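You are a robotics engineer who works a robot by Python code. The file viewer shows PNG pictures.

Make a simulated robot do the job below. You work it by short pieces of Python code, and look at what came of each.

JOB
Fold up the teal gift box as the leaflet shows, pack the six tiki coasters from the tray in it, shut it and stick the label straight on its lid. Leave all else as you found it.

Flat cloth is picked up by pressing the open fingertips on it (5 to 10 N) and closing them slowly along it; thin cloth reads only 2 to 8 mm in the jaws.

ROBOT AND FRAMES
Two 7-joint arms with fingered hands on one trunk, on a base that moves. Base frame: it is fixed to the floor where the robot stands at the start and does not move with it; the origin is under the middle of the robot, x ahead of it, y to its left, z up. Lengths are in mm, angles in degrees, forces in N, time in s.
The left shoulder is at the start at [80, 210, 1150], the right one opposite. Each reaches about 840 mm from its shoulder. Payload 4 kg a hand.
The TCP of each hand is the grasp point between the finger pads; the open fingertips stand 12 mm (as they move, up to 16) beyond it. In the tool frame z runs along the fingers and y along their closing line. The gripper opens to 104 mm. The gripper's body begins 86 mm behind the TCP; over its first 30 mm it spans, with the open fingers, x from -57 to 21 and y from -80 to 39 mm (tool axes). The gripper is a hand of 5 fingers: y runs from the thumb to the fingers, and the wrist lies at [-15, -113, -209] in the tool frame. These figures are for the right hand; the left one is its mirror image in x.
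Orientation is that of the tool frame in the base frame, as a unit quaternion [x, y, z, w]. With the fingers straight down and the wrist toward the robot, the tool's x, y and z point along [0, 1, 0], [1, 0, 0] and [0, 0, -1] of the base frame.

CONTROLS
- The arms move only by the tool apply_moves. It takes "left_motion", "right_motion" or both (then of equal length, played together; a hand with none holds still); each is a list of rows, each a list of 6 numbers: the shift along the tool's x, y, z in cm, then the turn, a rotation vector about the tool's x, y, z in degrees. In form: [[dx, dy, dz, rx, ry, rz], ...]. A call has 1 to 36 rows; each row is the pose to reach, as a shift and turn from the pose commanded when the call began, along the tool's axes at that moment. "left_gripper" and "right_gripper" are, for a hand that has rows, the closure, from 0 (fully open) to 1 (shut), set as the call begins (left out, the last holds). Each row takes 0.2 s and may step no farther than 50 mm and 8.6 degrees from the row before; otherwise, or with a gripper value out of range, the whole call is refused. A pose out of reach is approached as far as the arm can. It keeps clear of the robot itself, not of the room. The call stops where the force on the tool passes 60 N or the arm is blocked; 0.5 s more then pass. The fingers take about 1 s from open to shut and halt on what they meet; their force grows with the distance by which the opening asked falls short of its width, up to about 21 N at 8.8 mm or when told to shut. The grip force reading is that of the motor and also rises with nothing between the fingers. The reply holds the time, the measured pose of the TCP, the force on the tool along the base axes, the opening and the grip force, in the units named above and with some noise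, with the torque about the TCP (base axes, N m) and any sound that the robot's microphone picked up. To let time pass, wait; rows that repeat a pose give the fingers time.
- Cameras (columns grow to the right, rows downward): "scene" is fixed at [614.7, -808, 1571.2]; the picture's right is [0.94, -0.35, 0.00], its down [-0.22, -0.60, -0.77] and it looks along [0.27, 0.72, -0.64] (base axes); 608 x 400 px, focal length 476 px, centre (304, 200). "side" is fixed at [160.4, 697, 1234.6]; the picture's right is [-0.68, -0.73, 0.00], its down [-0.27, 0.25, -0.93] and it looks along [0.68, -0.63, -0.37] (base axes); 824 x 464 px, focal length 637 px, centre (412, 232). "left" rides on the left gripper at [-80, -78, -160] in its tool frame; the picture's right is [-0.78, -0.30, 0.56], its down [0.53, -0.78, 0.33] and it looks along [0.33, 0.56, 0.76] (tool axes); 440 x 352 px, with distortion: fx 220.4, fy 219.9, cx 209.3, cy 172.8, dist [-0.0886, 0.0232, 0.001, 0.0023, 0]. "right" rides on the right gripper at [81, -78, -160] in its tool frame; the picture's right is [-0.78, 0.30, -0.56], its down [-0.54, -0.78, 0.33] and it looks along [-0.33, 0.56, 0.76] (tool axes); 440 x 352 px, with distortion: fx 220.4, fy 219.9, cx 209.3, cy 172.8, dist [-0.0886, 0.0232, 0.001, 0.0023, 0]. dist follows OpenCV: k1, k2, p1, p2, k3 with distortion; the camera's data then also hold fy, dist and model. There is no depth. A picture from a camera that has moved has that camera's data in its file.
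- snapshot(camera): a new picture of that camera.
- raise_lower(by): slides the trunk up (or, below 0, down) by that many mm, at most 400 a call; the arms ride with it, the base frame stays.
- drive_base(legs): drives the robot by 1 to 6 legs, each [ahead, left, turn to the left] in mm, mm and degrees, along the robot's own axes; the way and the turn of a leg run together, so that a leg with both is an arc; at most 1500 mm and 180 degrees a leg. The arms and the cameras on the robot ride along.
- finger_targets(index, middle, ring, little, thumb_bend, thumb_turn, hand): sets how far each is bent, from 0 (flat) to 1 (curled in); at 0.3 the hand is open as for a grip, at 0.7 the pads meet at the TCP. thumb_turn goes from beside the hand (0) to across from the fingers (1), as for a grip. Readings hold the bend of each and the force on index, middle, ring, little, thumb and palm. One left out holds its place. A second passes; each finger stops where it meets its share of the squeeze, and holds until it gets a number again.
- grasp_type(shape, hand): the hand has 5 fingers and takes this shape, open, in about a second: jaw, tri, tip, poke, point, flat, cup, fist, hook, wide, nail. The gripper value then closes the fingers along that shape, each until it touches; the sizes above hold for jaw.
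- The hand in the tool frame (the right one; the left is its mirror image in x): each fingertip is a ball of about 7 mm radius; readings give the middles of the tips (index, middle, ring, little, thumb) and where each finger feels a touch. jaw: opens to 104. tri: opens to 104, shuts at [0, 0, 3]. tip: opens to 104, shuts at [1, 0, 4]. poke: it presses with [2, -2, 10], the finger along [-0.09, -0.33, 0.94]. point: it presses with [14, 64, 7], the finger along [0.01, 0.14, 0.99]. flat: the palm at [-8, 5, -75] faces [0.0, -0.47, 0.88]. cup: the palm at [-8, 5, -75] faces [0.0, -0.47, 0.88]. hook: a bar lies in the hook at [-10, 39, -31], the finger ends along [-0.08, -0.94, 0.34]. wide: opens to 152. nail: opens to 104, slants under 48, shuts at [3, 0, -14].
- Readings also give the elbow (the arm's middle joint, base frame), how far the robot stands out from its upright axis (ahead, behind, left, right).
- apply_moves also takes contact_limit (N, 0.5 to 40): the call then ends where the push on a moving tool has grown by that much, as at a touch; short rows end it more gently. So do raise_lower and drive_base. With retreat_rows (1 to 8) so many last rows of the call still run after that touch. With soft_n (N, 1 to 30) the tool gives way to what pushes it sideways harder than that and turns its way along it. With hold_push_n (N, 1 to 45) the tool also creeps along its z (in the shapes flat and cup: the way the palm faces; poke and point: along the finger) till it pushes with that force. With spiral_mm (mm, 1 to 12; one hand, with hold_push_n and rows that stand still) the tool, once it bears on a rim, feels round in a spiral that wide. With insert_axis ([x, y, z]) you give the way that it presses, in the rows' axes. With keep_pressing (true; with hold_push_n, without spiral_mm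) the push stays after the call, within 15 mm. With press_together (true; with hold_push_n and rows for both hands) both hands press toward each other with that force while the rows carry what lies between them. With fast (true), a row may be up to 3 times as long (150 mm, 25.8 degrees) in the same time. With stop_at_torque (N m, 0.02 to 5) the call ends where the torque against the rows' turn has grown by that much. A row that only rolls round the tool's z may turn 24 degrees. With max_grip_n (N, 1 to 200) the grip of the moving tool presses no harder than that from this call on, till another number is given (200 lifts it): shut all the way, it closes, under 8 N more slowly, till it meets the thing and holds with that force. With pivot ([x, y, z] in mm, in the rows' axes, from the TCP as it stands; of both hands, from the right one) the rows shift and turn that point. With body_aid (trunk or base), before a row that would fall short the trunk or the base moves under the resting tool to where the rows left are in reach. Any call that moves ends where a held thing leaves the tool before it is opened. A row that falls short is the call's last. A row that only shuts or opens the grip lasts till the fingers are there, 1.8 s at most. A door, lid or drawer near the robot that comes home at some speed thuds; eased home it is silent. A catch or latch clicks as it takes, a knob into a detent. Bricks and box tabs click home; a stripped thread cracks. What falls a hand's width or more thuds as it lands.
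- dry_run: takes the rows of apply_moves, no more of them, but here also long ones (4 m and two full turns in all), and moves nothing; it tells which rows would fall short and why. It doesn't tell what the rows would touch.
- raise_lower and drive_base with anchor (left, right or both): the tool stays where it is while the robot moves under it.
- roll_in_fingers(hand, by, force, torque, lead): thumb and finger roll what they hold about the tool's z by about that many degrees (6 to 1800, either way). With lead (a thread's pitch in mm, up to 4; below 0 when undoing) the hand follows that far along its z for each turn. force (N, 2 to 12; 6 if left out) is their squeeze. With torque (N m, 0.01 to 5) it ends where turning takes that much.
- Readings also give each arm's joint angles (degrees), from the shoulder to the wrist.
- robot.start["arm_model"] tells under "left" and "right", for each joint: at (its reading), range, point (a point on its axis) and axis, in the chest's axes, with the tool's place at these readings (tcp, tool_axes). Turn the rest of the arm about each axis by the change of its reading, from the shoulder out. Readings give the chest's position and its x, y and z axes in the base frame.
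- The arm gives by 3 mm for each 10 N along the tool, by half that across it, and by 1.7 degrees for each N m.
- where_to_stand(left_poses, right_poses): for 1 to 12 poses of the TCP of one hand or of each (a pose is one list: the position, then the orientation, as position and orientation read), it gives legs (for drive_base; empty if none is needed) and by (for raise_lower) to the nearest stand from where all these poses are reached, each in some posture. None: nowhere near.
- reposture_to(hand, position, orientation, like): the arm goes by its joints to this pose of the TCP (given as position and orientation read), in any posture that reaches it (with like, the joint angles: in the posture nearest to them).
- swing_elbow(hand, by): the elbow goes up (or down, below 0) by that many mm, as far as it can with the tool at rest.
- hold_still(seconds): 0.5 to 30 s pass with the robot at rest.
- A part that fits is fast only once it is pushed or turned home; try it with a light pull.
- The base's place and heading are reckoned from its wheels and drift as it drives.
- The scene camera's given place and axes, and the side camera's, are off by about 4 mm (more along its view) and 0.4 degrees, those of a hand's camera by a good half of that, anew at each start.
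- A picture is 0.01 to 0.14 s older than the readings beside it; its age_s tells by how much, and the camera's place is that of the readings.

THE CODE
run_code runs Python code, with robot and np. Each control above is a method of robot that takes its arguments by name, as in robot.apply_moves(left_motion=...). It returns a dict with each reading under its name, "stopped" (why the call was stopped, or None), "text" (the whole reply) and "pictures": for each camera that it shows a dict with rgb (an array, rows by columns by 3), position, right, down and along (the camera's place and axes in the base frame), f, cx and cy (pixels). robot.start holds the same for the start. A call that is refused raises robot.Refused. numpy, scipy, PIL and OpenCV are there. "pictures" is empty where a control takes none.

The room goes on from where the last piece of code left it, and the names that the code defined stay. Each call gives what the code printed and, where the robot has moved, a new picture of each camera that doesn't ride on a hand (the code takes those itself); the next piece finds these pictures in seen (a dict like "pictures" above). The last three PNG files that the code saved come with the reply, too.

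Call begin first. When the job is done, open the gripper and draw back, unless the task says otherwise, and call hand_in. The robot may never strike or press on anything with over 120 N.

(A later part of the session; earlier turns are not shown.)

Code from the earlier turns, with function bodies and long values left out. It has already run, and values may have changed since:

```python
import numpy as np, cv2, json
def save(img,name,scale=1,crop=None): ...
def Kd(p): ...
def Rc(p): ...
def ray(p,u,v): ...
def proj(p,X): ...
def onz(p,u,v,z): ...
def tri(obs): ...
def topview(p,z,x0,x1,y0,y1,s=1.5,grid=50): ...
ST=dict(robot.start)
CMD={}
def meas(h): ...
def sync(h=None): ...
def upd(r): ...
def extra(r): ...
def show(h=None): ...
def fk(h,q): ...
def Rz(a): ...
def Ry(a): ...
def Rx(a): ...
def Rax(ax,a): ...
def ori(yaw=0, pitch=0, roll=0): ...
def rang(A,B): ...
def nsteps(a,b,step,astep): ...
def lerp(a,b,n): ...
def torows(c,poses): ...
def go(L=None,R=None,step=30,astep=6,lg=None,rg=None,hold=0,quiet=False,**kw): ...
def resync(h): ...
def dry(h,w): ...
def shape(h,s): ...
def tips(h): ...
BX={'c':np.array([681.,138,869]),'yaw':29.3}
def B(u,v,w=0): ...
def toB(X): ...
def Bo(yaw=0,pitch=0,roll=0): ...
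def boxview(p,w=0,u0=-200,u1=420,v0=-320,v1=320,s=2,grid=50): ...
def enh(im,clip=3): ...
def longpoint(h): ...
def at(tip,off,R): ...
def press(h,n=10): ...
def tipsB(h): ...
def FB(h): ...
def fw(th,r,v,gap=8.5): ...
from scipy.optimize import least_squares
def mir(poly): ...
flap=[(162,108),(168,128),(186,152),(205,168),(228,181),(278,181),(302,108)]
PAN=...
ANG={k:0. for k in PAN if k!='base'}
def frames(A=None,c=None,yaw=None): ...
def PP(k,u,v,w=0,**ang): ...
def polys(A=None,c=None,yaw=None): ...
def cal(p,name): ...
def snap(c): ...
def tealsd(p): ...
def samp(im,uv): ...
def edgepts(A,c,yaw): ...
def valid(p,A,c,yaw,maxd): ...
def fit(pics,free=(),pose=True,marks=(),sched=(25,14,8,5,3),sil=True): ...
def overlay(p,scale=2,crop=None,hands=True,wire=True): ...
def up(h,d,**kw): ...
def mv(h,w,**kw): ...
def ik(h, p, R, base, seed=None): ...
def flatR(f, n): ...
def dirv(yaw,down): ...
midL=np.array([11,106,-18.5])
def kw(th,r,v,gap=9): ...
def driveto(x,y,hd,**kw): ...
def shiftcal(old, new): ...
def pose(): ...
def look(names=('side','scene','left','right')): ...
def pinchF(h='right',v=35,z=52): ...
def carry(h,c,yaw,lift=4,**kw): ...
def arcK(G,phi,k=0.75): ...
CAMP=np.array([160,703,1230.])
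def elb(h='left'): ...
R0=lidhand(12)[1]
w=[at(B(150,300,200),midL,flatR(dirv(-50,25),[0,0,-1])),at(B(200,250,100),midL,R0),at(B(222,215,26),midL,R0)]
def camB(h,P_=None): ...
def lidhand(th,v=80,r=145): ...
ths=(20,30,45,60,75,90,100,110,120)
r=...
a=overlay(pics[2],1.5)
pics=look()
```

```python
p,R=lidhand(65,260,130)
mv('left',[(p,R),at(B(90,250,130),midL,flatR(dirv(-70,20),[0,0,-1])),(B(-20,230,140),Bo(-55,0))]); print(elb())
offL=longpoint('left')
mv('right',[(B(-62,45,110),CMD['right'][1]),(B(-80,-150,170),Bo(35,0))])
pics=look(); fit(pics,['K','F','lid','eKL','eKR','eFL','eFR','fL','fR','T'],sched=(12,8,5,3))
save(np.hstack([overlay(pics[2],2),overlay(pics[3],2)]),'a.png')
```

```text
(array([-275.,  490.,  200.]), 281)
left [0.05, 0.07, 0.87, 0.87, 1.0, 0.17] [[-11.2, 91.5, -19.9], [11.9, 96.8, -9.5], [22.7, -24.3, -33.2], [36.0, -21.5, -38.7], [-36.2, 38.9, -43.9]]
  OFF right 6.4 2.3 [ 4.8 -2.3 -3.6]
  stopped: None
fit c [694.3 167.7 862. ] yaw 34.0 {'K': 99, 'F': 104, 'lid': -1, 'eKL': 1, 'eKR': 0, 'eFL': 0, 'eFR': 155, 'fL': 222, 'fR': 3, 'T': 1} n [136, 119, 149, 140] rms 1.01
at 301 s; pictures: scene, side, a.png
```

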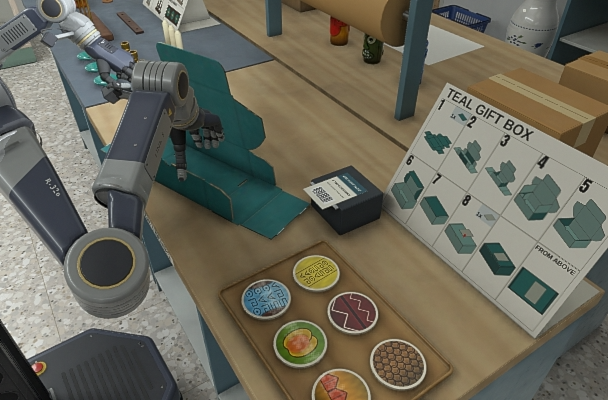

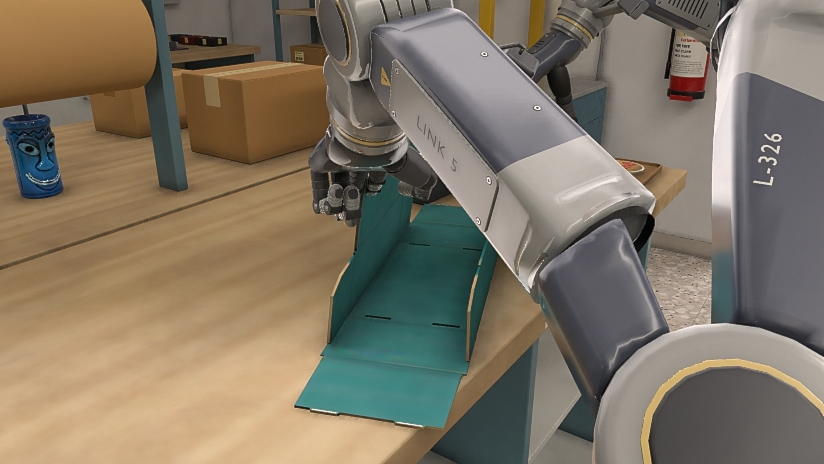

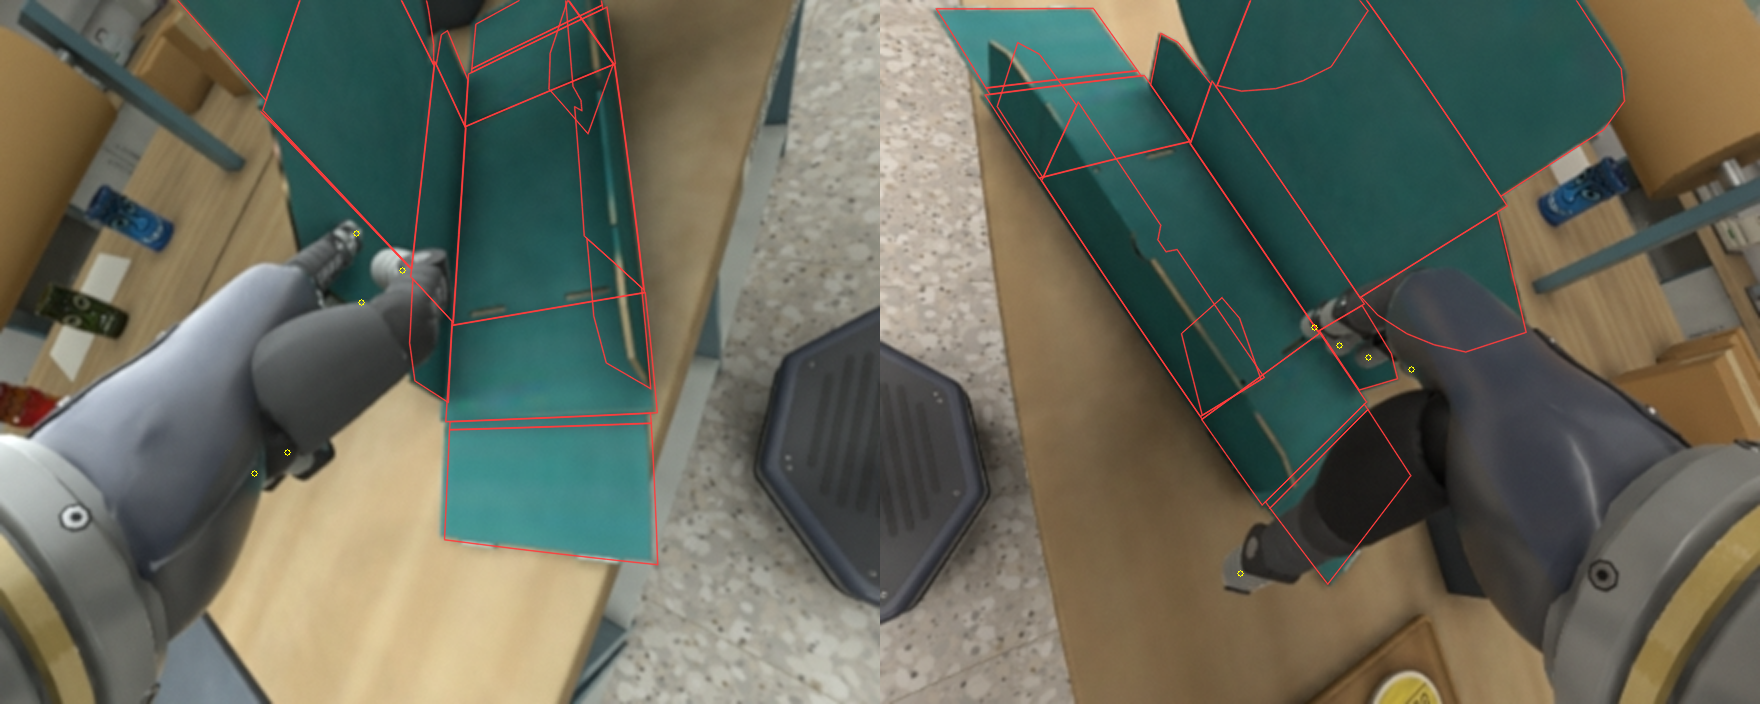

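```python
ANG.update(eFR=0,fL=0,F=87)
print(tipsB('left'),ST['left_finger forces'],ST.get('left_touch'),FB('left'))
print([toB(PP('fL',*p)).round() for p in flap])
upd(robot.finger_targets(middle=0,hand='left'))
p,R=CMD['left']; d=Rz(BX['yaw'])@np.array([-25,110,0.])
mv('left',(p+d,R),step=10,hold=2); print(tipsB('left'),ST['left_finger forces'],elb())
offL=longpoint('left')
pics=look(); ANG.update(K=93,lid=0)
fit(pics,['K'],sched=(20,12,8,5,3))
save(np.hstack([overlay(pics[2],2),overlay(pics[3],2)]),'a.png')
```

```text
[[ 34.2 141.3 168.7]
 [ 50.  164.6 141.6]
 [ 16.4 255.2 200.6]
 [ 27.2 263.2 204.6]
 [-13.5 184.5 186.8]] [2.1, 2.0, 0.1, 0.0, 0.0, 0.0] [[-3.7, 100.7, -28.3], [4.4, 65.2, -43.3], None, None, None] [-0.2  0.   0. ]
[array([ 63., 108.,  83.]), array([ 62., 128.,  89.]), array([ 60., 152., 107.]), array([ 57., 168., 126.]), array([ 54., 181., 149.]), array([ 48., 181., 198.]), array([ 45., 108., 222.])]
[[  6.7 253.4 163.4]
 [ 34.4 253.6 161.2]
 [ -8.1 364.4 201.6]
 [  3.9 372.1 205.3]
 [-40.3 293.7 183.9]] [0.0, 0.0, 0.0, 0.0, 0.0, 0.0] (array([-305.,  534.,  184.]), 321)
left [0.0, 0.84, 1.0, 1.0, 1.0, 0.86] [[-12.1, 96.2, -25.6], [10.5, -20.7, -22.2], [24.7, -8.7, -63.3], [38.9, -10.1, -67.1], [-18.9, 36.3, -33.6]]
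fit c [690.5 159.2 862. ] yaw 43.2 {'K': 90} n [73, 128, 92, 145] rms 1.24
at 313 s; pictures: scene, side, a.png
```

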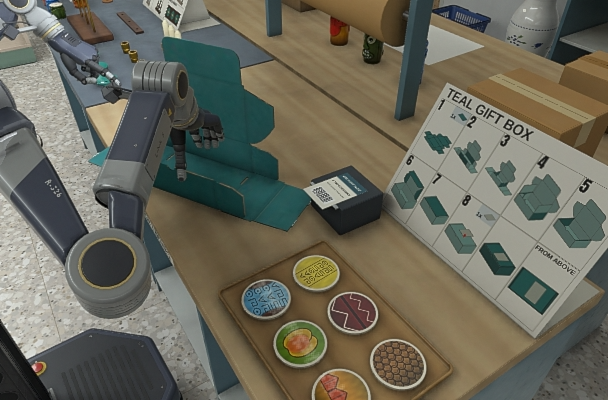

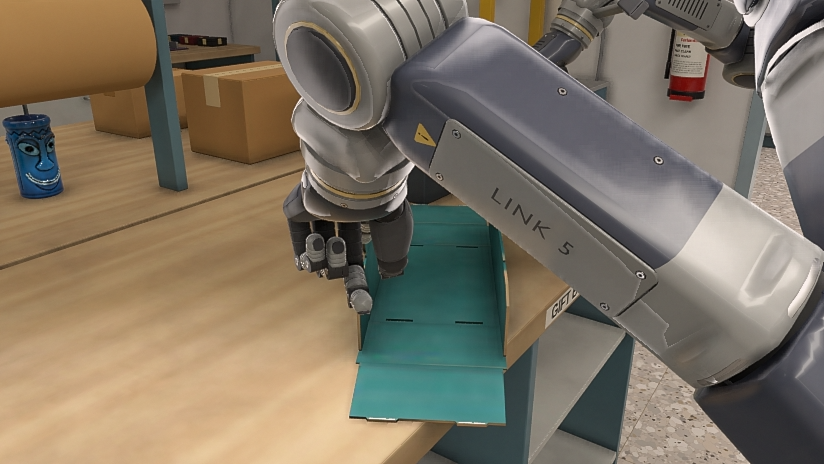

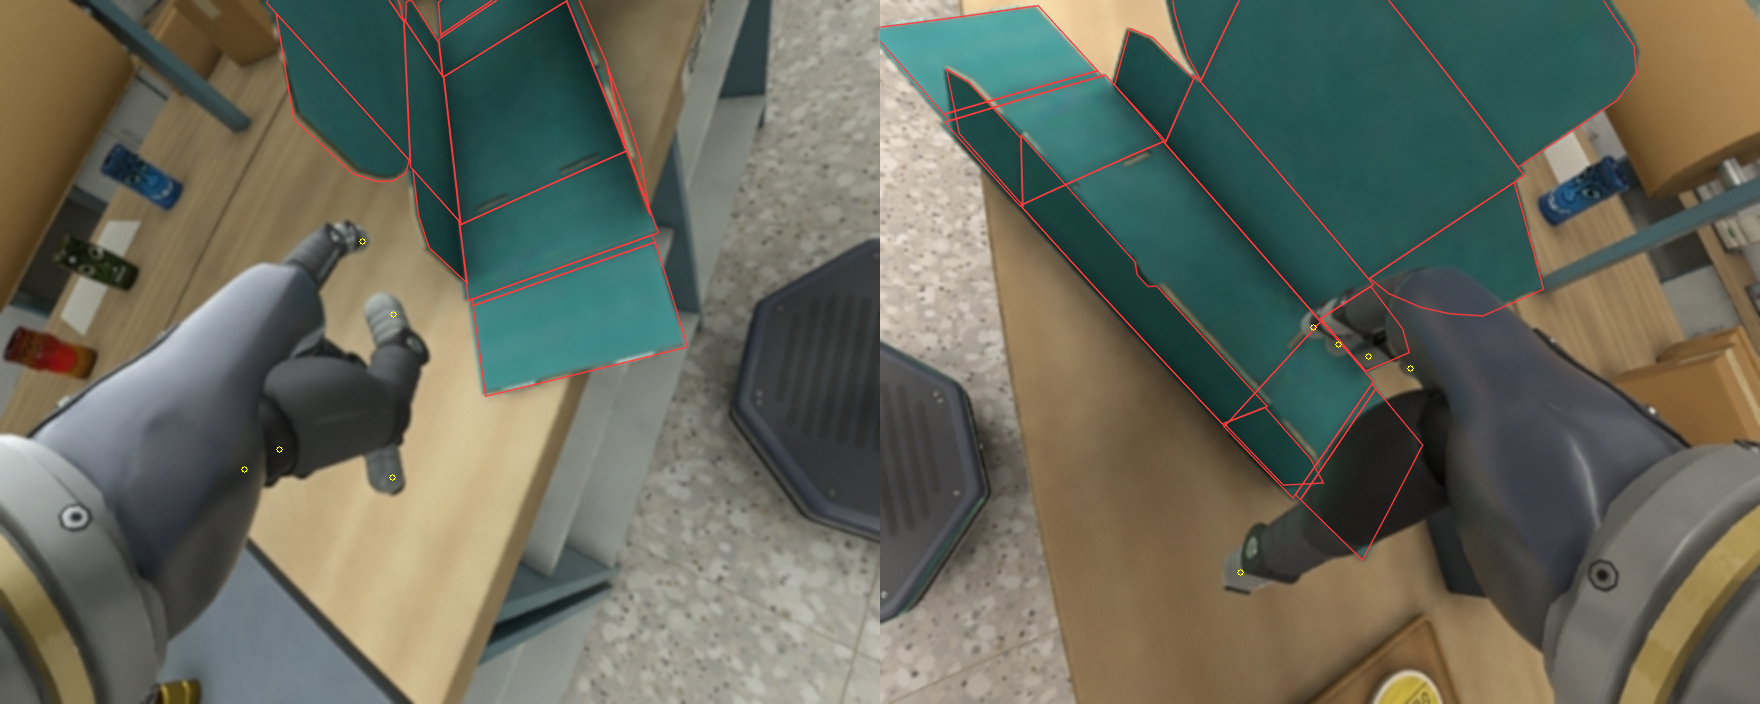

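```python
import inspect
def handpts(h,tipsT=None):
    # spheres (x,y,z,r,label) in the tool frame
    s=1 if h=='right' else -1
    T_=np.array(ST[h+'_fingertips'] if tipsT is None else tipsT,float).copy(); T_[:,0]*=s
    out=[]
    def cap(a,b,r0,r1,lab):
        a=np.array(a,float);b=np.array(b,float);n=max(2,int(np.linalg.norm(b-a)/8)+1)
        for t in np.linspace(0,1,n): out.append((*(a+(b-a)*t),r0+(r1-r0)*t,lab))
    MCP=[(10,18,-76),(-10,24,-73),(-29,20,-76),(-47,11,-81)]; LEN=[92,97,92,77]
    for i,nm in enumerate(['index','middle','ring','little']):
        m=np.array(MCP[i],float);t=T_[i];d=t-m;L=np.linalg.norm(d);e=d/L
        n=np.array([0,e[2],-e[1]]);n/=np.linalg.norm(n)+1e-9
        l1=LEN[i]*.49;l2=LEN[i]*.28;l3=LEN[i]*.23
        best=None
        for a in np.radians(np.arange(0,112,2)):
            q=np.array([l1+l2*np.cos(a)+l3*np.cos(1.7*a),l2*np.sin(a)+l3*np.sin(1.7*a)]);er=abs(np.linalg.norm(q)-L)
            if best is None or er<best[0]: best=(er,a,np.arctan2(q[1],q[0]))
        _,a,b=best; dr=lambda x:e*np.cos(x)-n*np.sin(x)
        p1=m+l1*dr(-b);p2=p1+l2*dr(a-b)
        cap(m,p1,10,9,nm+'1');cap(p1,p2,9,8.5,nm+'2');cap(p2,t+3*dr(1.7*a-b),8.5,7.5,nm+'3')
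        cap((-15+(m[0]+18)*.6,-48,-118),m,16,13,'palm')
    cap((3,-42,-98),T_[4]*.5+np.array([3,-42,-98])*.5+[0,-6,0],18,12,'thumb1');cap(T_[4]*.5+np.array([3,-42,-98])*.5+[0,-6,0],T_[4],12,8.5,'thumb2')
    cap((-15,-72,-155),(-15,-100,-192),38,46,'flange');out.append((-15,-113,-209,56,'wrist'))
    out.append((81,-78,-160,22,'cam'));cap((20,-85,-170),(81,-85,-170),9,9,'cam')
    A=np.array([o[:4] for o in out]);A[:,0]*=s
    return A,[o[4] for o in out]
def pdist(X,k,T):
    R,t=T[k];Q=(X-t)@R;pl=np.array(PAN[k][3],float);a=pl;b=np.roll(pl,-1,0);ab=b-a
    ap=Q[:,None,:2]-a[None];s=np.clip((ap*ab).sum(2)/(ab*ab).sum(1),0,1);d=np.linalg.norm(ap-s[...,None]*ab,axis=2).min(1)
    y=Q[:,1][:,None];x=Q[:,0][:,None]
    ins=(((a[:,1]>y)!=(b[:,1]>y))&(x<a[:,0]+(y-a[:,1])*ab[:,0]/(ab[:,1]+1e-9))).sum(1)%2==1
    return np.hypot(np.where(ins,0,d),Q[:,2]+1.5)-1.5
OBST={'disp':(np.array([978,-82,896.]),np.array([53,59,37.]),12),'label':(np.array([950,-88,933.]),np.array([57,39,2.]),11),'tray':(np.array([815,-375,868.]),np.array([122,180,10.]),13)}
def odist(X,o):
    c,hs,yw=OBST[o];q=np.abs((X-c)@Rz(yw))-hs;return np.linalg.norm(np.maximum(q,0),axis=1)+np.minimum(q.max(1),0)
def clear(h,P_,tipsT=None,lim=8,ang=None,hp=None,other=None):
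    A,lab=hp or handpts(h,tipsT);X=P_[0]+A[:,:3]@P_[1].T;An=dict(ANG);An.update(ang or {});T=frames(An);out={}
    D={k:pdist(X,k,T)-A[:,3] for k in PAN};D.update({o:odist(X,o)-A[:,3] for o in OBST})
    n=.977*X[:,0]+.215*X[:,1];D['table']=np.hypot(np.maximum(X[:,2]-859,0),np.maximum(555-n,0))-A[:,3]
    oh='left' if h=='right' else 'right';A2,_=handpts(oh);P2=other or CMD[oh];X2=P2[0]+A2[:,:3]@P2[1].T
    D['other']=(np.linalg.norm(X[:,None]-X2[None],axis=2)-A2[None,:,3]).min(1)-A[:,3]
    for k,d in D.items():
        i=d.argmin()
        if d[i]<lim: out[k]=(round(d[i]),lab[i])
    return out
def chk(h,w,tipsT=None,lim=8,start=None,ang=None):
    if isinstance(w,tuple): w=[w]
    hp=handpts(h,tipsT);prev=start or CMD[h]
    for j,x in enumerate(w):
        x=(np.array(x[0],float),x[1]);worst={}
        for P_ in lerp(prev,x,nsteps(prev,x,12,4)):
            for k,v in clear(h,P_,lim=lim,hp=hp,ang=ang).items():
                if k not in worst or v[0]<worst[k][0]: worst[k]=v
        prev=x
        if worst: print('  seg',j,worst)
    d=dry(h,w).split('\n')[0]
    if 'every row' not in d: print('  ',d)
def drawhand(im,p,h,scale):
    A,_=handpts(h);P_=meas(h);X=P_[0]+A[:,:3]@P_[1].T;uv=proj(p,X);z=(X-p['position'])@p['along']
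    for q,r,zz in zip(uv,A[:,3],z):
        if zz>60: cv2.circle(im,tuple(np.int32((q+.5)*scale)),int(r*p['f']/zz*scale),(255,255,0),1)
    return im
def fit(pics,free=(),pose=True,marks=(),sched=(25,14,8,5,3),sil=True,prior=0.04):
    for p in pics: tealsd(p)
    names=list(free); x0=np.array([BX['c'][0],BX['c'][1],BX['yaw']]+[ANG.get(k,0) for k in names]); x=x0.copy()
    def un(x):
        A=dict(ANG);A.update(zip(names,x[3:])); y=x if pose else x0
        return A,np.array([y[0],y[1],BX['c'][2]]),y[2]
    for md in sched:
        V=[valid(p,*un(x),md) if sil else None for p in pics]
        def res(d):
            x=x0+d; A,c,yaw=un(x); out=[d*prior]
            if sil:
                X=edgepts(A,c,yaw); out+=[samp(p['sd'],proj(p,X[v])) for p,v in zip(pics,V) if v.any()]
            if marks:
                T=frames(A,c,yaw)
                for p,k,uvf,px in marks: out.append(4*(proj(p,T[k][0]@np.array([uvf[0],uvf[1],-1.5])+T[k][1])[0]-px))
            return np.concatenate(out)
        s=least_squares(res,x-x0,loss='soft_l1',f_scale=max(md/5,0.7),max_nfev=25,bounds=(-45,45)); x=x0+s.x
    A,c,yaw=un(x); ANG.update(A); BX['c']=c; BX['yaw']=yaw
    print('fit c',c,'yaw %.1f'%yaw,{k:round(ANG[k]) for k in names},'n',[int(v.sum()) for v in V] if sil else '','rms %.2f'%np.sqrt(np.mean(s.fun**2)))
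fit(pics,['K','F'],sched=(5,3))
S=pics[1];D=pics[0]
save(np.hstack([drawhand(overlay(S,4,hands=False,wire=False),S,'right',4)[160:900,400:1100],drawhand(overlay(D,2,hands=False,wire=False),D,'left',2)[:740,450:1150]]),'a.png')
Rg=Bo(0,0)
chk('right',[(B(-90,-20,150),Rg),(B(-77,-20,125),Rg),(B(-77,-20,52),Rg)])
```

```text
fit c [690.2 158.9 862. ] yaw 43.1 {'K': 90, 'F': 91} n [86, 125, 106, 145] rms 1.09
at 315 s; pictures: scene, side, a.png
```

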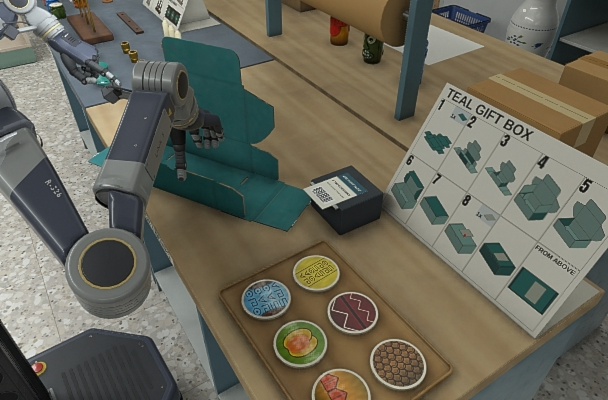

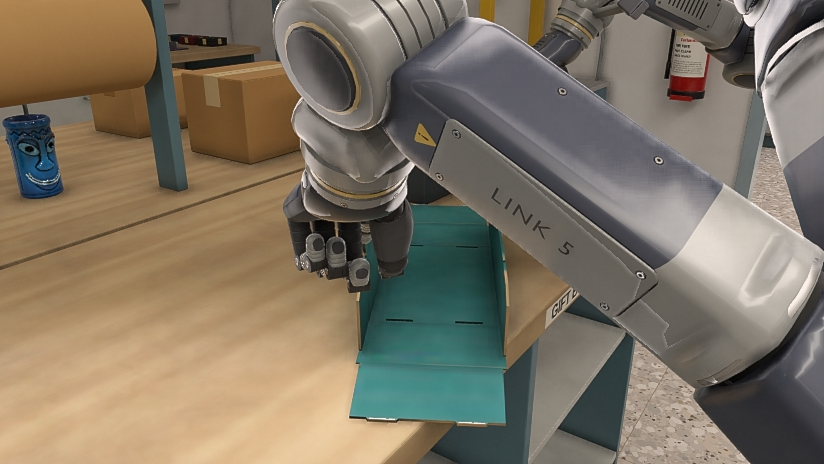

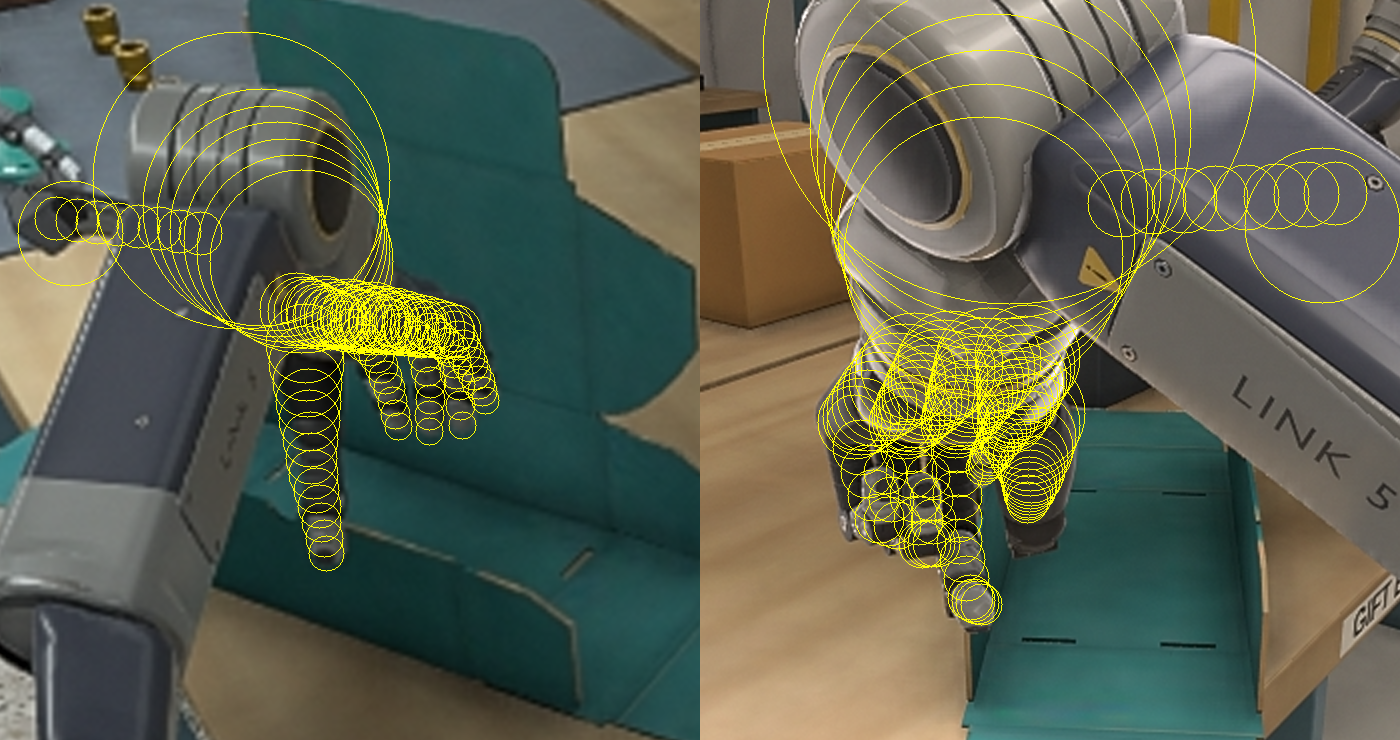

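```python
mv('right',(B(-90,-20,150),Rg)); pinchF('right',-20)
c=B(-6,22); carry('right',c[:2],BX['yaw'],lift=2)
carry('right',(672,178),27,lift=2)
pics=look(); fit(pics,['K','F'],sched=(14,8,5,3)); print(toB(meas('right')[0]))
save(np.hstack([overlay(pics[2],2),overlay(pics[3],2)]),'a.png')
```

```text
right p [648.   92.8 915. ] F [0.1, -0.3, 0.0] T [0.06, 0.01, 0.06] w 0.1 ff [12.0, 4.1, 3.3, 0.0, 19.7, 0.1] q [51.9, 51.2, -105.3, 118.5, 24.0, -69.3, 44.6]
fit c [671.1 174.8 862. ] yaw 23.9 {'K': 89, 'F': 104} n [115, 156, 104, 47] rms 1.09
[-74.5 -19.6  52.2]
at 328 s; pictures: scene, side, a.png
```

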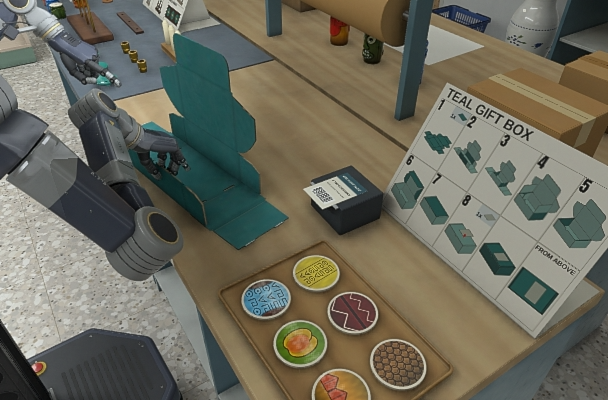

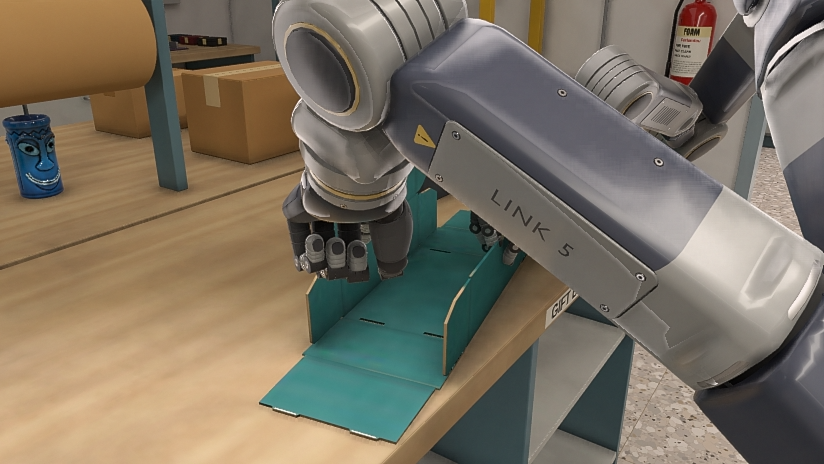

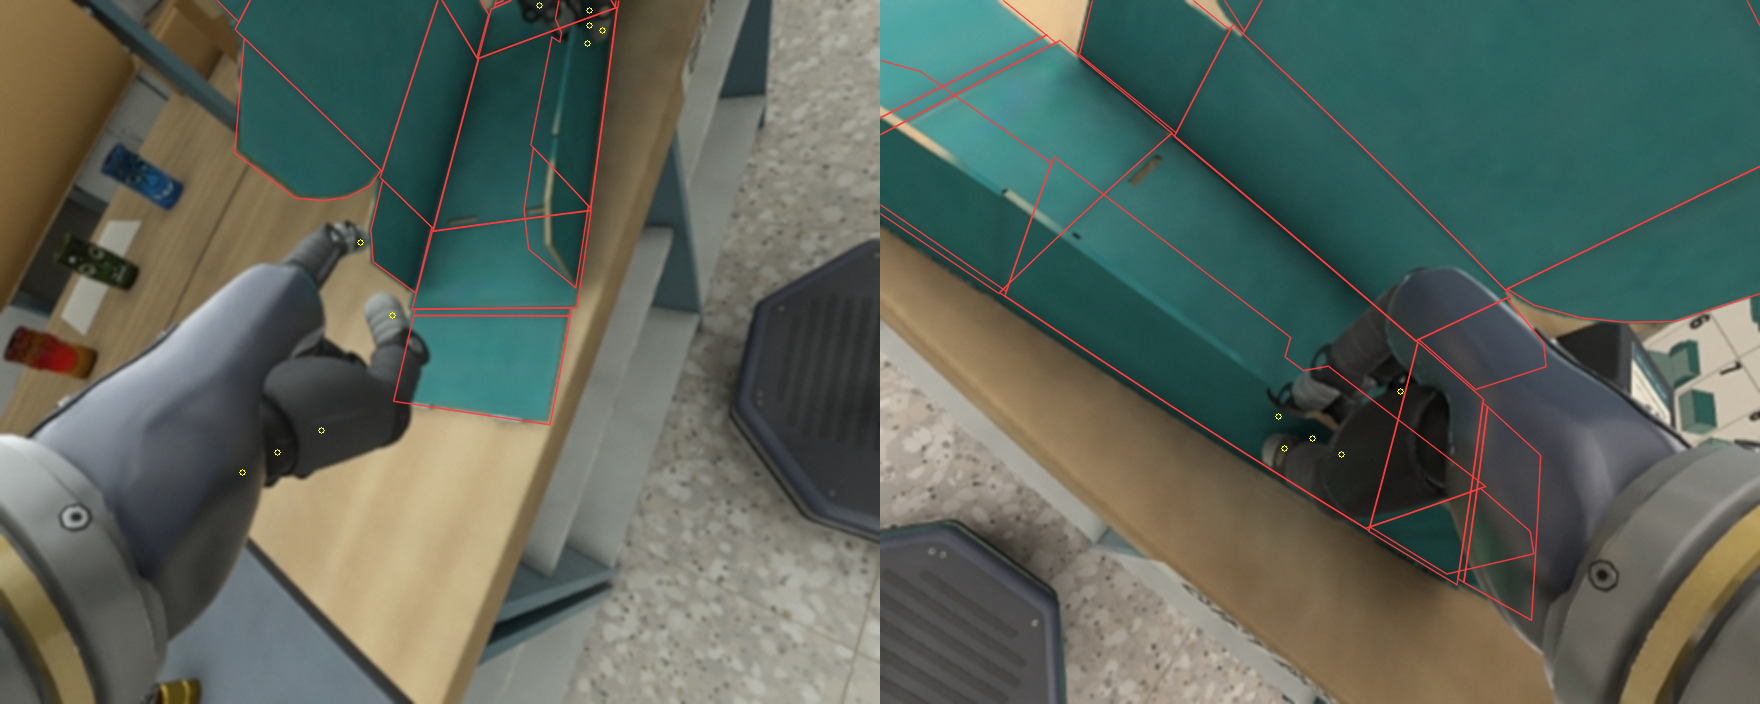

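```python
ANG['F']=91
FREE={'F':[((-159,-112),(-159,-12)),((-159,12),(-159,112))]}
for n,s in(('L',1),('R',-1)):
    FREE['eF'+n]=[((-156,118*s),(-153,163*s)),((-153,163*s),(-141,186.5*s)),((-141,186.5*s),(-82,186.5*s))]
    FREE['eK'+n]=[((157,118*s),(154,163*s)),((154,163*s),(142,186.5*s)),((142,186.5*s),(82,186.5*s))]
    FREE['S'+n]=[((-77,120*s),(-77,200*s)),((77,120*s),(77,200*s))]
    FREE['I'+n]=[((-73,210*s),(-71,290*s)),((73,210*s),(71,290*s)),((-71,290*s),(71,290*s))]
    FREE['f'+n]=[((a[0],a[1]*s),(b[0],b[1]*s)) for a,b in zip(flap[:-1],flap[1:])]
FREE['T']=[((312,-101.5),(368,-101.5)),((385,-84),(385,84)),((312,101.5),(368,101.5))]
def ridge(p):
    if 'rg' not in p:
        im=cv2.resize(p['rgb'],None,fx=2,fy=2,interpolation=cv2.INTER_CUBIC).astype(np.float32)
        b=im[...,0]-0.5*im[...,2]-0.1*im[...,1]
        p['rg']=cv2.GaussianBlur(cv2.morphologyEx(b,cv2.MORPH_TOPHAT,cv2.getStructuringElement(cv2.MORPH_ELLIPSE,(17,17))),(0,0),1.5)
    return p['rg']
def scan(name,pics,lo,hi,parts=None,set_=True):
    parts=parts or [name];angs=np.arange(lo,hi+.1,1.);sc=np.zeros((len(pics),len(angs)))
    for j,a in enumerate(angs):
        A=dict(ANG);A[name]=a;T=frames(A)
        X=np.vstack([np.c_[np.linspace(e[0],e[1],max(3,int(np.linalg.norm(np.subtract(e[0],e[1]))/4))),np.full(max(3,int(np.linalg.norm(np.subtract(e[0],e[1]))/4)),-1.5)]@T[k][0].T+T[k][1] for k in parts for e in FREE[k]])
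        for i,p in enumerate(pics):
            uv=proj(p,X);h,w=p['rgb'].shape[:2];ok=(uv[:,0]>1)&(uv[:,1]>1)&(uv[:,0]<w-2)&(uv[:,1]<h-2)
            sc[i,j]=np.sum(np.sqrt(np.clip(samp(ridge(p),uv),0,60))*ok)/len(X)
    best=angs[sc.sum(0).argmax()]
    print(name,'best',best,[(p.get('name'),int(angs[s.argmax()]),round(float(s.max()-np.median(s)),1)) for p,s in zip(pics,sc)])
    if set_: ANG[name]=float(best)
scan('F',pics,70,110,['F','eFL','eFR']);scan('K',pics,70,110,['eKL','eKR','fL','fR','T'],False)
press('right',12)
def eartip(k,a,r=52,h=28):
    su=1 if k[1]=='K' else -1; sv=1 if k[2]=='L' else -1
    return PP(k,su*(76.5+h),sv*(114.5+r),-3-np.interp(a,[0,90],[9,12]),**{k:a})
def earpose(k,a,off,**kw):
    sv=1 if k[2]=='L' else -1
    yaw=np.interp(a,[0,60,125],[-88,-78,-58]) if k[1]=='K' else np.interp(a,[0,60,125],[-55,-65,-85])
    return at(eartip(k,a,**kw),off,Bo(yaw*sv,-10))
offL=np.array(ST['left_fingertips'][0]);print(offL,ST['left_bend'])
p0=earpose('eKL',-12,offL)
w=[(p0[0]+Rz(BX['yaw'])@np.array([0,90,80]),p0[1]),(p0[0]+Rz(BX['yaw'])@np.array([0,45,0]),p0[1]),p0]
chk('left',w)
for a in (0,30,60,90,110,123): print(a,clear('left',earpose('eKL',a,offL),ang={'eKL':a}))
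print(dry('left',w+[earpose('eKL',a,offL) for a in (0,30,60,90,123)]))
```

```text
F best 91.0 [('side', 91, 1.7), ('scene', 91, 1.4), ('left', 92, 1.5), ('right', 88, 0.7)]
K best 90.0 [('side', 89, 0.4), ('scene', 92, 0.3), ('left', 86, 0.2), ('right', 92, 0.3)]
right p [611.8 128.5 913.3] F [-0.5, -1.7, 11.5] T [-0.03, 0.04, 0.0] w 0.1 ff [15.1, 3.2, 3.3, 0.0, 22.1, 0.0] q [35.6, 39.8, -100.6, 117.9, 6.4, -89.5, 64.3]
[-12.1  96.2 -25.6] [0.0, 1.0, 1.0, 1.0, 1.0, 0.86]
0 {'eKL': (0, 'index2')}
30 {'eKL': (2, 'index3')}
60 {'eKL': (2, 'index3')}
90 {'eKL': (2, 'index3')}
110 {'eKL': (2, 'index3')}
123 {'eKL': (2, 'index3')}
every row is in reach
left fingertips at the last pose, as now bent (base frame): [[657.0, 275.0, 888.0], [591.0, 348.0, 937.0], [599.0, 361.0, 944.0], [606.0, 372.0, 948.0], [606.0, 302.0, 907.0]]
at 329 s; pictures: scene, side
```

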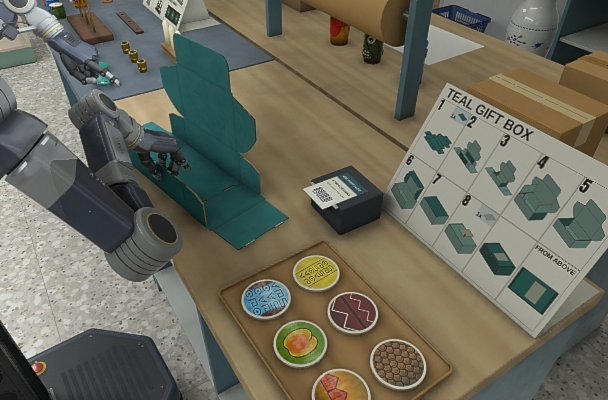

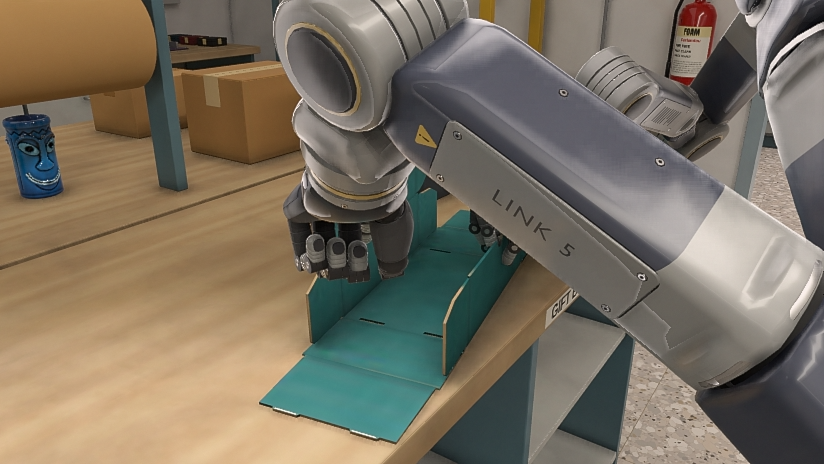

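```python
mv('left',w,step=20); print(tipsB('left')[0],elb())
for aa in ((0,15,30),(45,60),(75,90),(100,110,120)):
    r=mv('left',[earpose('eKL',a,offL) for a in aa],step=6,astep=3,hold=2)
    print(aa[-1],tipsB('left')[0],FB('left'),r['left_finger forces'],FB('right'))
    if r['stopped'] or np.linalg.norm(FB('left'))>6: break
pics=look(); scan('eKL',pics,80,140); a=overlay(pics[2],1.5)
p=earpose('eKL',80,offL)
mv('left',[earpose('eKL',100,offL),p,(p[0]+Rz(BX['yaw'])@np.array([-10,50,30]),p[1])],step=10,hold=2)
pics=look(); scan('eKL',pics,60,120); fit(pics,['K'],sched=(8,5,3))
save(np.hstack([a,overlay(pics[2],1.5),overlay(pics[3],1.5)]),'a.png')
```

```text
[101.6 161.5  25.2] (array([-162.,  439.,  234.]), 299)
30 [ 63.4 165.5  22.4] [ 1.4  0.7 -0.3] [1.4, 0.0, 0.0, 0.0, 0.1, 0.0] [-0.5 -1.4 11.9]
60 [ 43.4 147.9  27.6] [0.7 1.1 0.1] [2.2, 0.0, 0.1, 0.0, 0.0, 0.0] [-0.4 -1.5 11.4]
90 [ 25.6 132.1  21.8] [-0.1  0.5  0.2] [0.8, 0.0, 0.1, 0.1, 0.0, 0.0] [-0.7 -1.1 11.4]
120 [25.6 97.1 25.9] [-0.4  0.8  0. ] [0.7, 0.0, 0.0, 0.0, 0.0, 0.0] [ 0.3  0.5 11.7]
eKL best 117.0 [('side', 105, 0.6), ('scene', 118, 0.2), ('left', 125, 0.9), ('right', 117, 2.9)]
eKL best 82.0 [('side', 77, 0.4), ('scene', 73, 0.3), ('left', 80, 2.0), ('right', 82, 2.0)]
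fit c [672.  175.5 862. ] yaw 24.1 {'K': 83} n [97, 143, 105, 63] rms 1.14
at 346 s; pictures: scene, side, a.png
```

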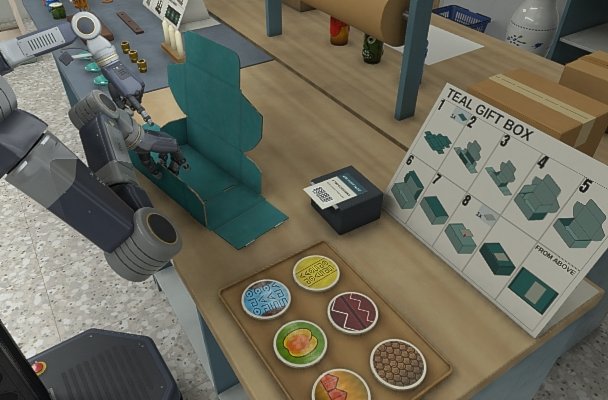

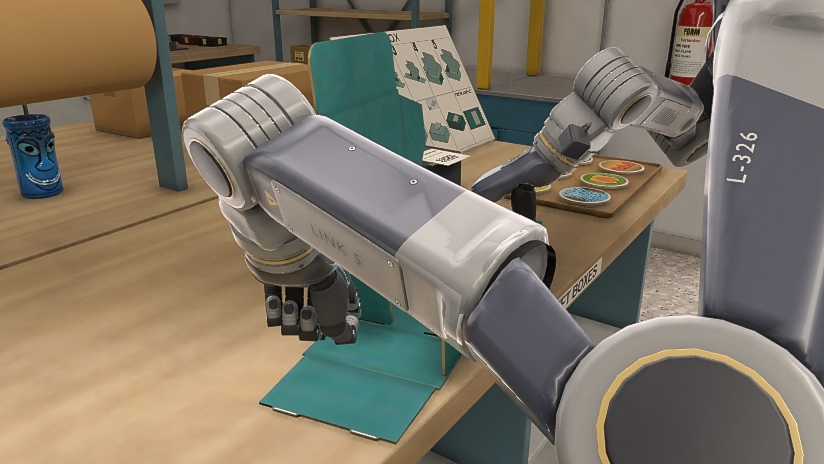

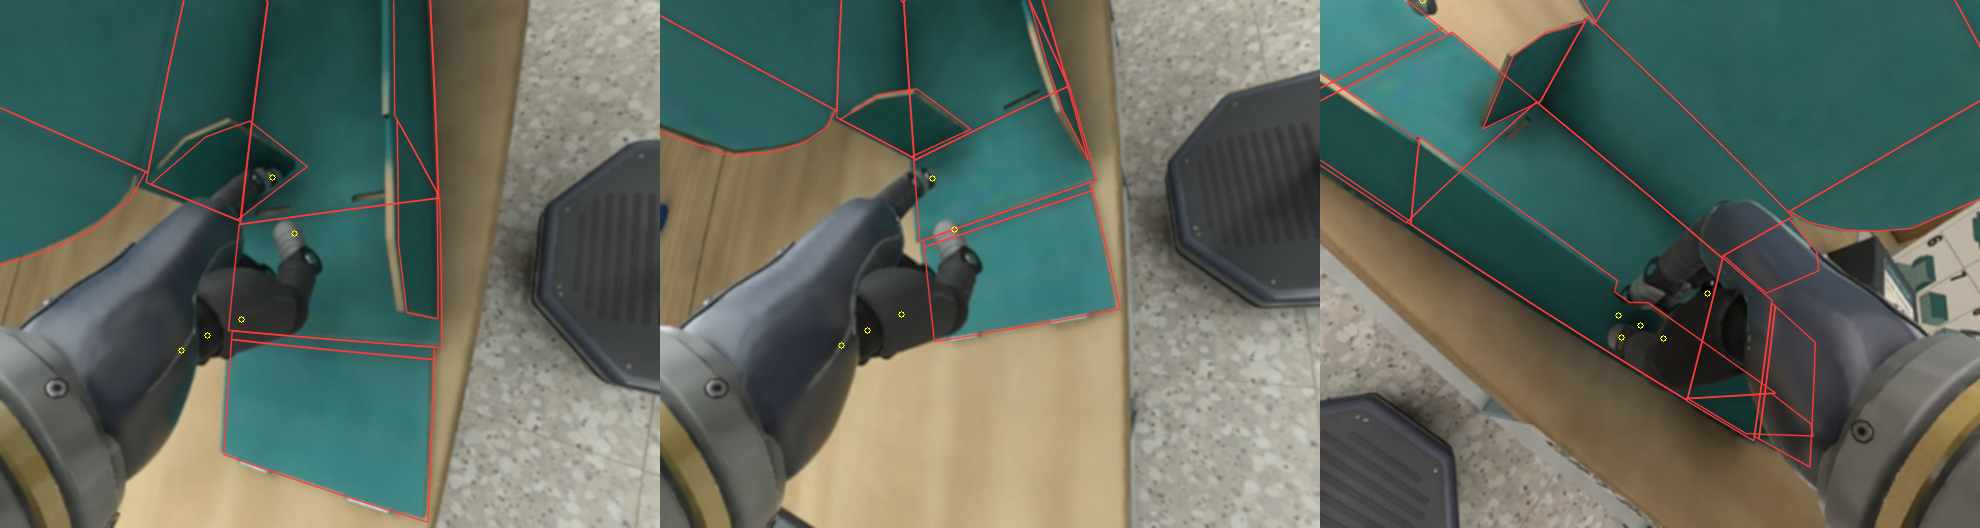

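```python
ANG['K']=85
mv('left',[earpose('eKL',75,offL)]+[earpose('eKL',a,offL) for a in (90,105,118,128)],step=7,astep=3,hold=3); print(tipsB('left')[0],FB('left'),ST['left_finger forces'])
p=earpose('eKL',80,offL)
mv('left',[earpose('eKL',105,offL),p,(p[0]+Rz(BX['yaw'])@np.array([-10,50,30]),p[1])],step=10,hold=2)
pics=look(); fit(pics,['K'],sched=(8,5,3)); scan('eKL',pics,60,120); scan('F',pics,70,110,['F','eFL','eFR'])
p0=earpose('eFL',-14,offL)
w=[at(B(-30,235,110),offL,Bo(-70,-10)),at(B(-112,215,100),offL,p0[1]),at(B(-112,185,35),offL,p0[1]),p0]
chk('left',w)
for a in (0,30,60,90,110,128): print(a,clear('left',earpose('eFL',a,offL),ang={'eFL':a}))
print(dry('left',w+[earpose('eFL',a,offL) for a in (0,30,60,90,128)]))
```

```text
[28.9 94.7 25.6] [-0.7  0.8  0.2] [0.9, 0.1, 0.1, 0.0, 0.0, 0.0]
fit c [672.1 174.9 862. ] yaw 24.0 {'K': 80} n [95, 138, 98, 55] rms 1.20
eKL best 88.0 [('side', 89, 0.5), ('scene', 83, 0.4), ('left', 90, 3.0), ('right', 88, 2.0)]
F best 93.0 [('side', 91, 0.7), ('scene', 94, 1.6), ('left', 94, 1.4), ('right', 91, 0.7)]
   left hand would fall short: row 2 (row 2: the arm would meet the robot's body; short by 13.0 mm and 2.0 degrees; another posture of the arm reaches the last pose; with body_aid the robot looks for a place from which the rows are in reach)
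0 {'eFL': (0, 'index3')}
30 {'eFL': (0, 'index3')}
60 {'eFL': (1, 'index3')}
90 {'eFL': (2, 'index3')}
110 {'eFL': (3, 'index3')}
128 {'eFL': (3, 'index3')}
left hand would fall short: row 2 (row 2: the arm would meet the robot's body; short by 13.0 mm and 2.0 degrees; another posture of the arm reaches the last pose; with body_aid the robot looks for a place from which the rows are in reach)
left fingertips at the last pose, as now bent (base frame): [[613.0, 250.0, 884.0], [586.0, 345.0, 934.0], [598.0, 353.0, 940.0], [611.0, 360.0, 944.0], [579.0, 297.0, 903.0]]
at 354 s; pictures: scene, side
```

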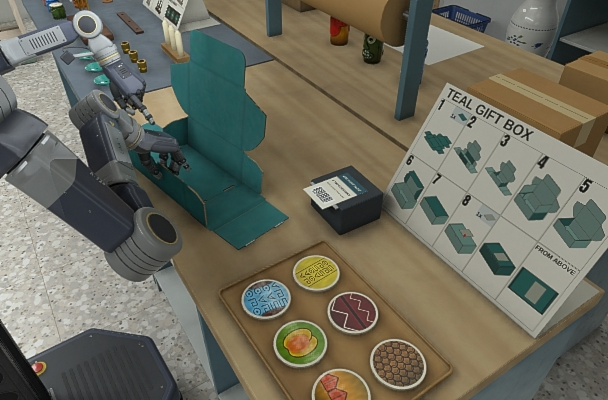

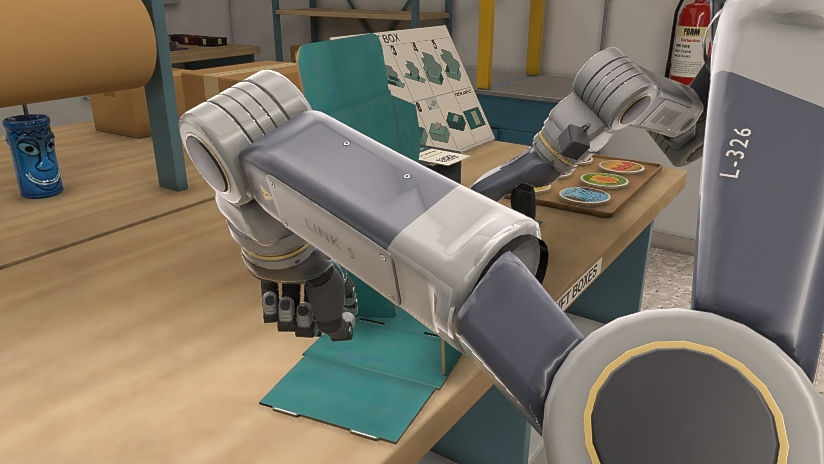

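```python
S=snap('scene'); fit([S],['K','lid'],pose=False,sched=(5,3),prior=0.02); print(ANG['K'],ANG['lid'])
upd(robot.hold_still(seconds=10))
S2=snap('scene'); fit([S2],['K','lid'],pose=False,sched=(5,3),prior=0.02); print(ANG['K'],ANG['lid'])
pics=look(); scan('eKL',pics,60,120)
save(np.hstack([overlay(pics[2],1.5),overlay(pics[3],1.5),overlay(S2,2.4,(100,20,340,240))]),'a.png')
```

```text
fit c [672.1 174.9 862. ] yaw 24.0 {'K': 82, 'lid': -3} n [140] rms 0.67
81.93901473820152 -2.861567439257277
fit c [672.1 174.9 862. ] yaw 24.0 {'K': 82, 'lid': -3} n [141] rms 0.68
81.92328828232883 -2.8506655506194343
eKL best 88.0 [('side', 88, 0.5), ('scene', 85, 0.3), ('left', 92, 2.5), ('right', 88, 1.9)]
at 364 s; pictures: scene, side, a.png
```

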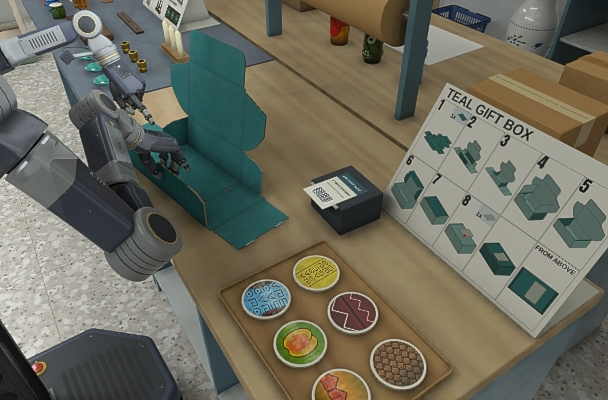

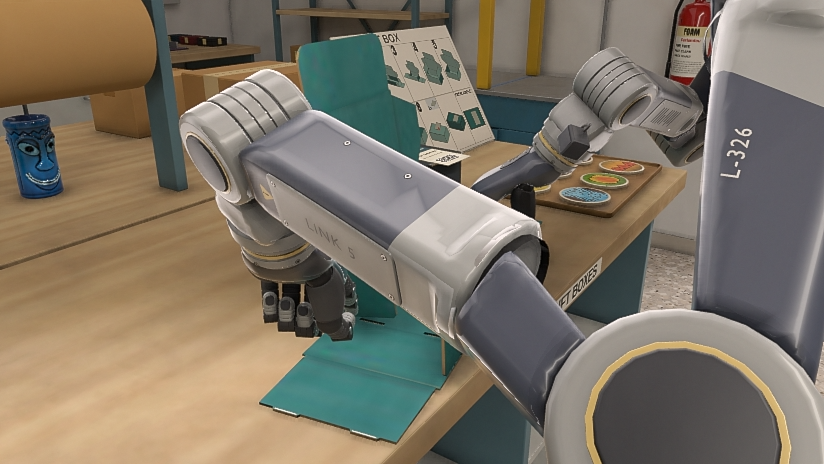

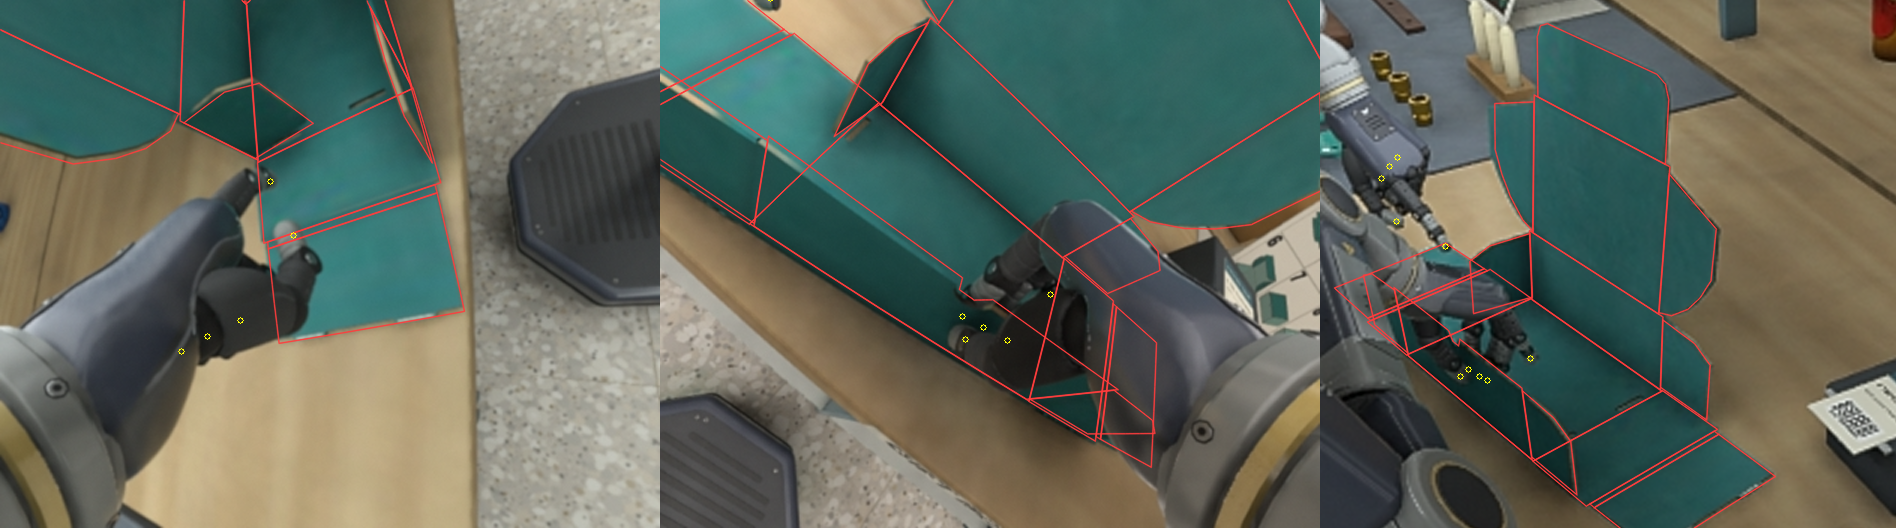

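```python
print(ST['left_bend'],ST['left_fingertips'][0],ST['right_bend'])
def earpose(k,a,off,**kw):
    sv=1 if k[2]=='L' else -1
    yaw=np.interp(a,[0,60,125],[-88,-78,-58]) if k[1]=='K' else np.interp(a,[0,60,125],[-78,-80,-90])
    return at(eartip(k,a,**kw),off,Bo(yaw*sv,-10))
offL=np.array(ST['left_fingertips'][0])
p0=earpose('eFL',-14,offL)
w=[at(B(-30,225,65),offL,Bo(-78,-10)),at(B(-105,215,55),offL,p0[1]),p0]
chk('left',w)
for a in (0,30,60,90,110,128): print(a,clear('left',earpose('eFL',a,offL),ang={'eFL':a}))
print(dry('left',w+[earpose('eFL',a,offL) for a in (0,30,60,90,128)]))
```

```text
[0.01, 1.0, 1.0, 1.0, 1.0, 0.86] [-12.0, 96.4, -24.7] [0.7, 0.71, 0.71, 0.45, 0.67, 1.0]
0 {'eFL': (1, 'index3')}
30 {'eFL': (1, 'index3')}
60 {'eFL': (1, 'index3')}
90 {'eFL': (2, 'index3')}
110 {'eFL': (2, 'index3')}
128 {'eFL': (3, 'index3')}
every row is in reach
left fingertips at the last pose, as now bent (base frame): [[613.0, 250.0, 885.0], [594.0, 347.0, 934.0], [607.0, 354.0, 941.0], [620.0, 360.0, 945.0], [583.0, 300.0, 904.0]]
at 364 s; pictures: scene, side
```

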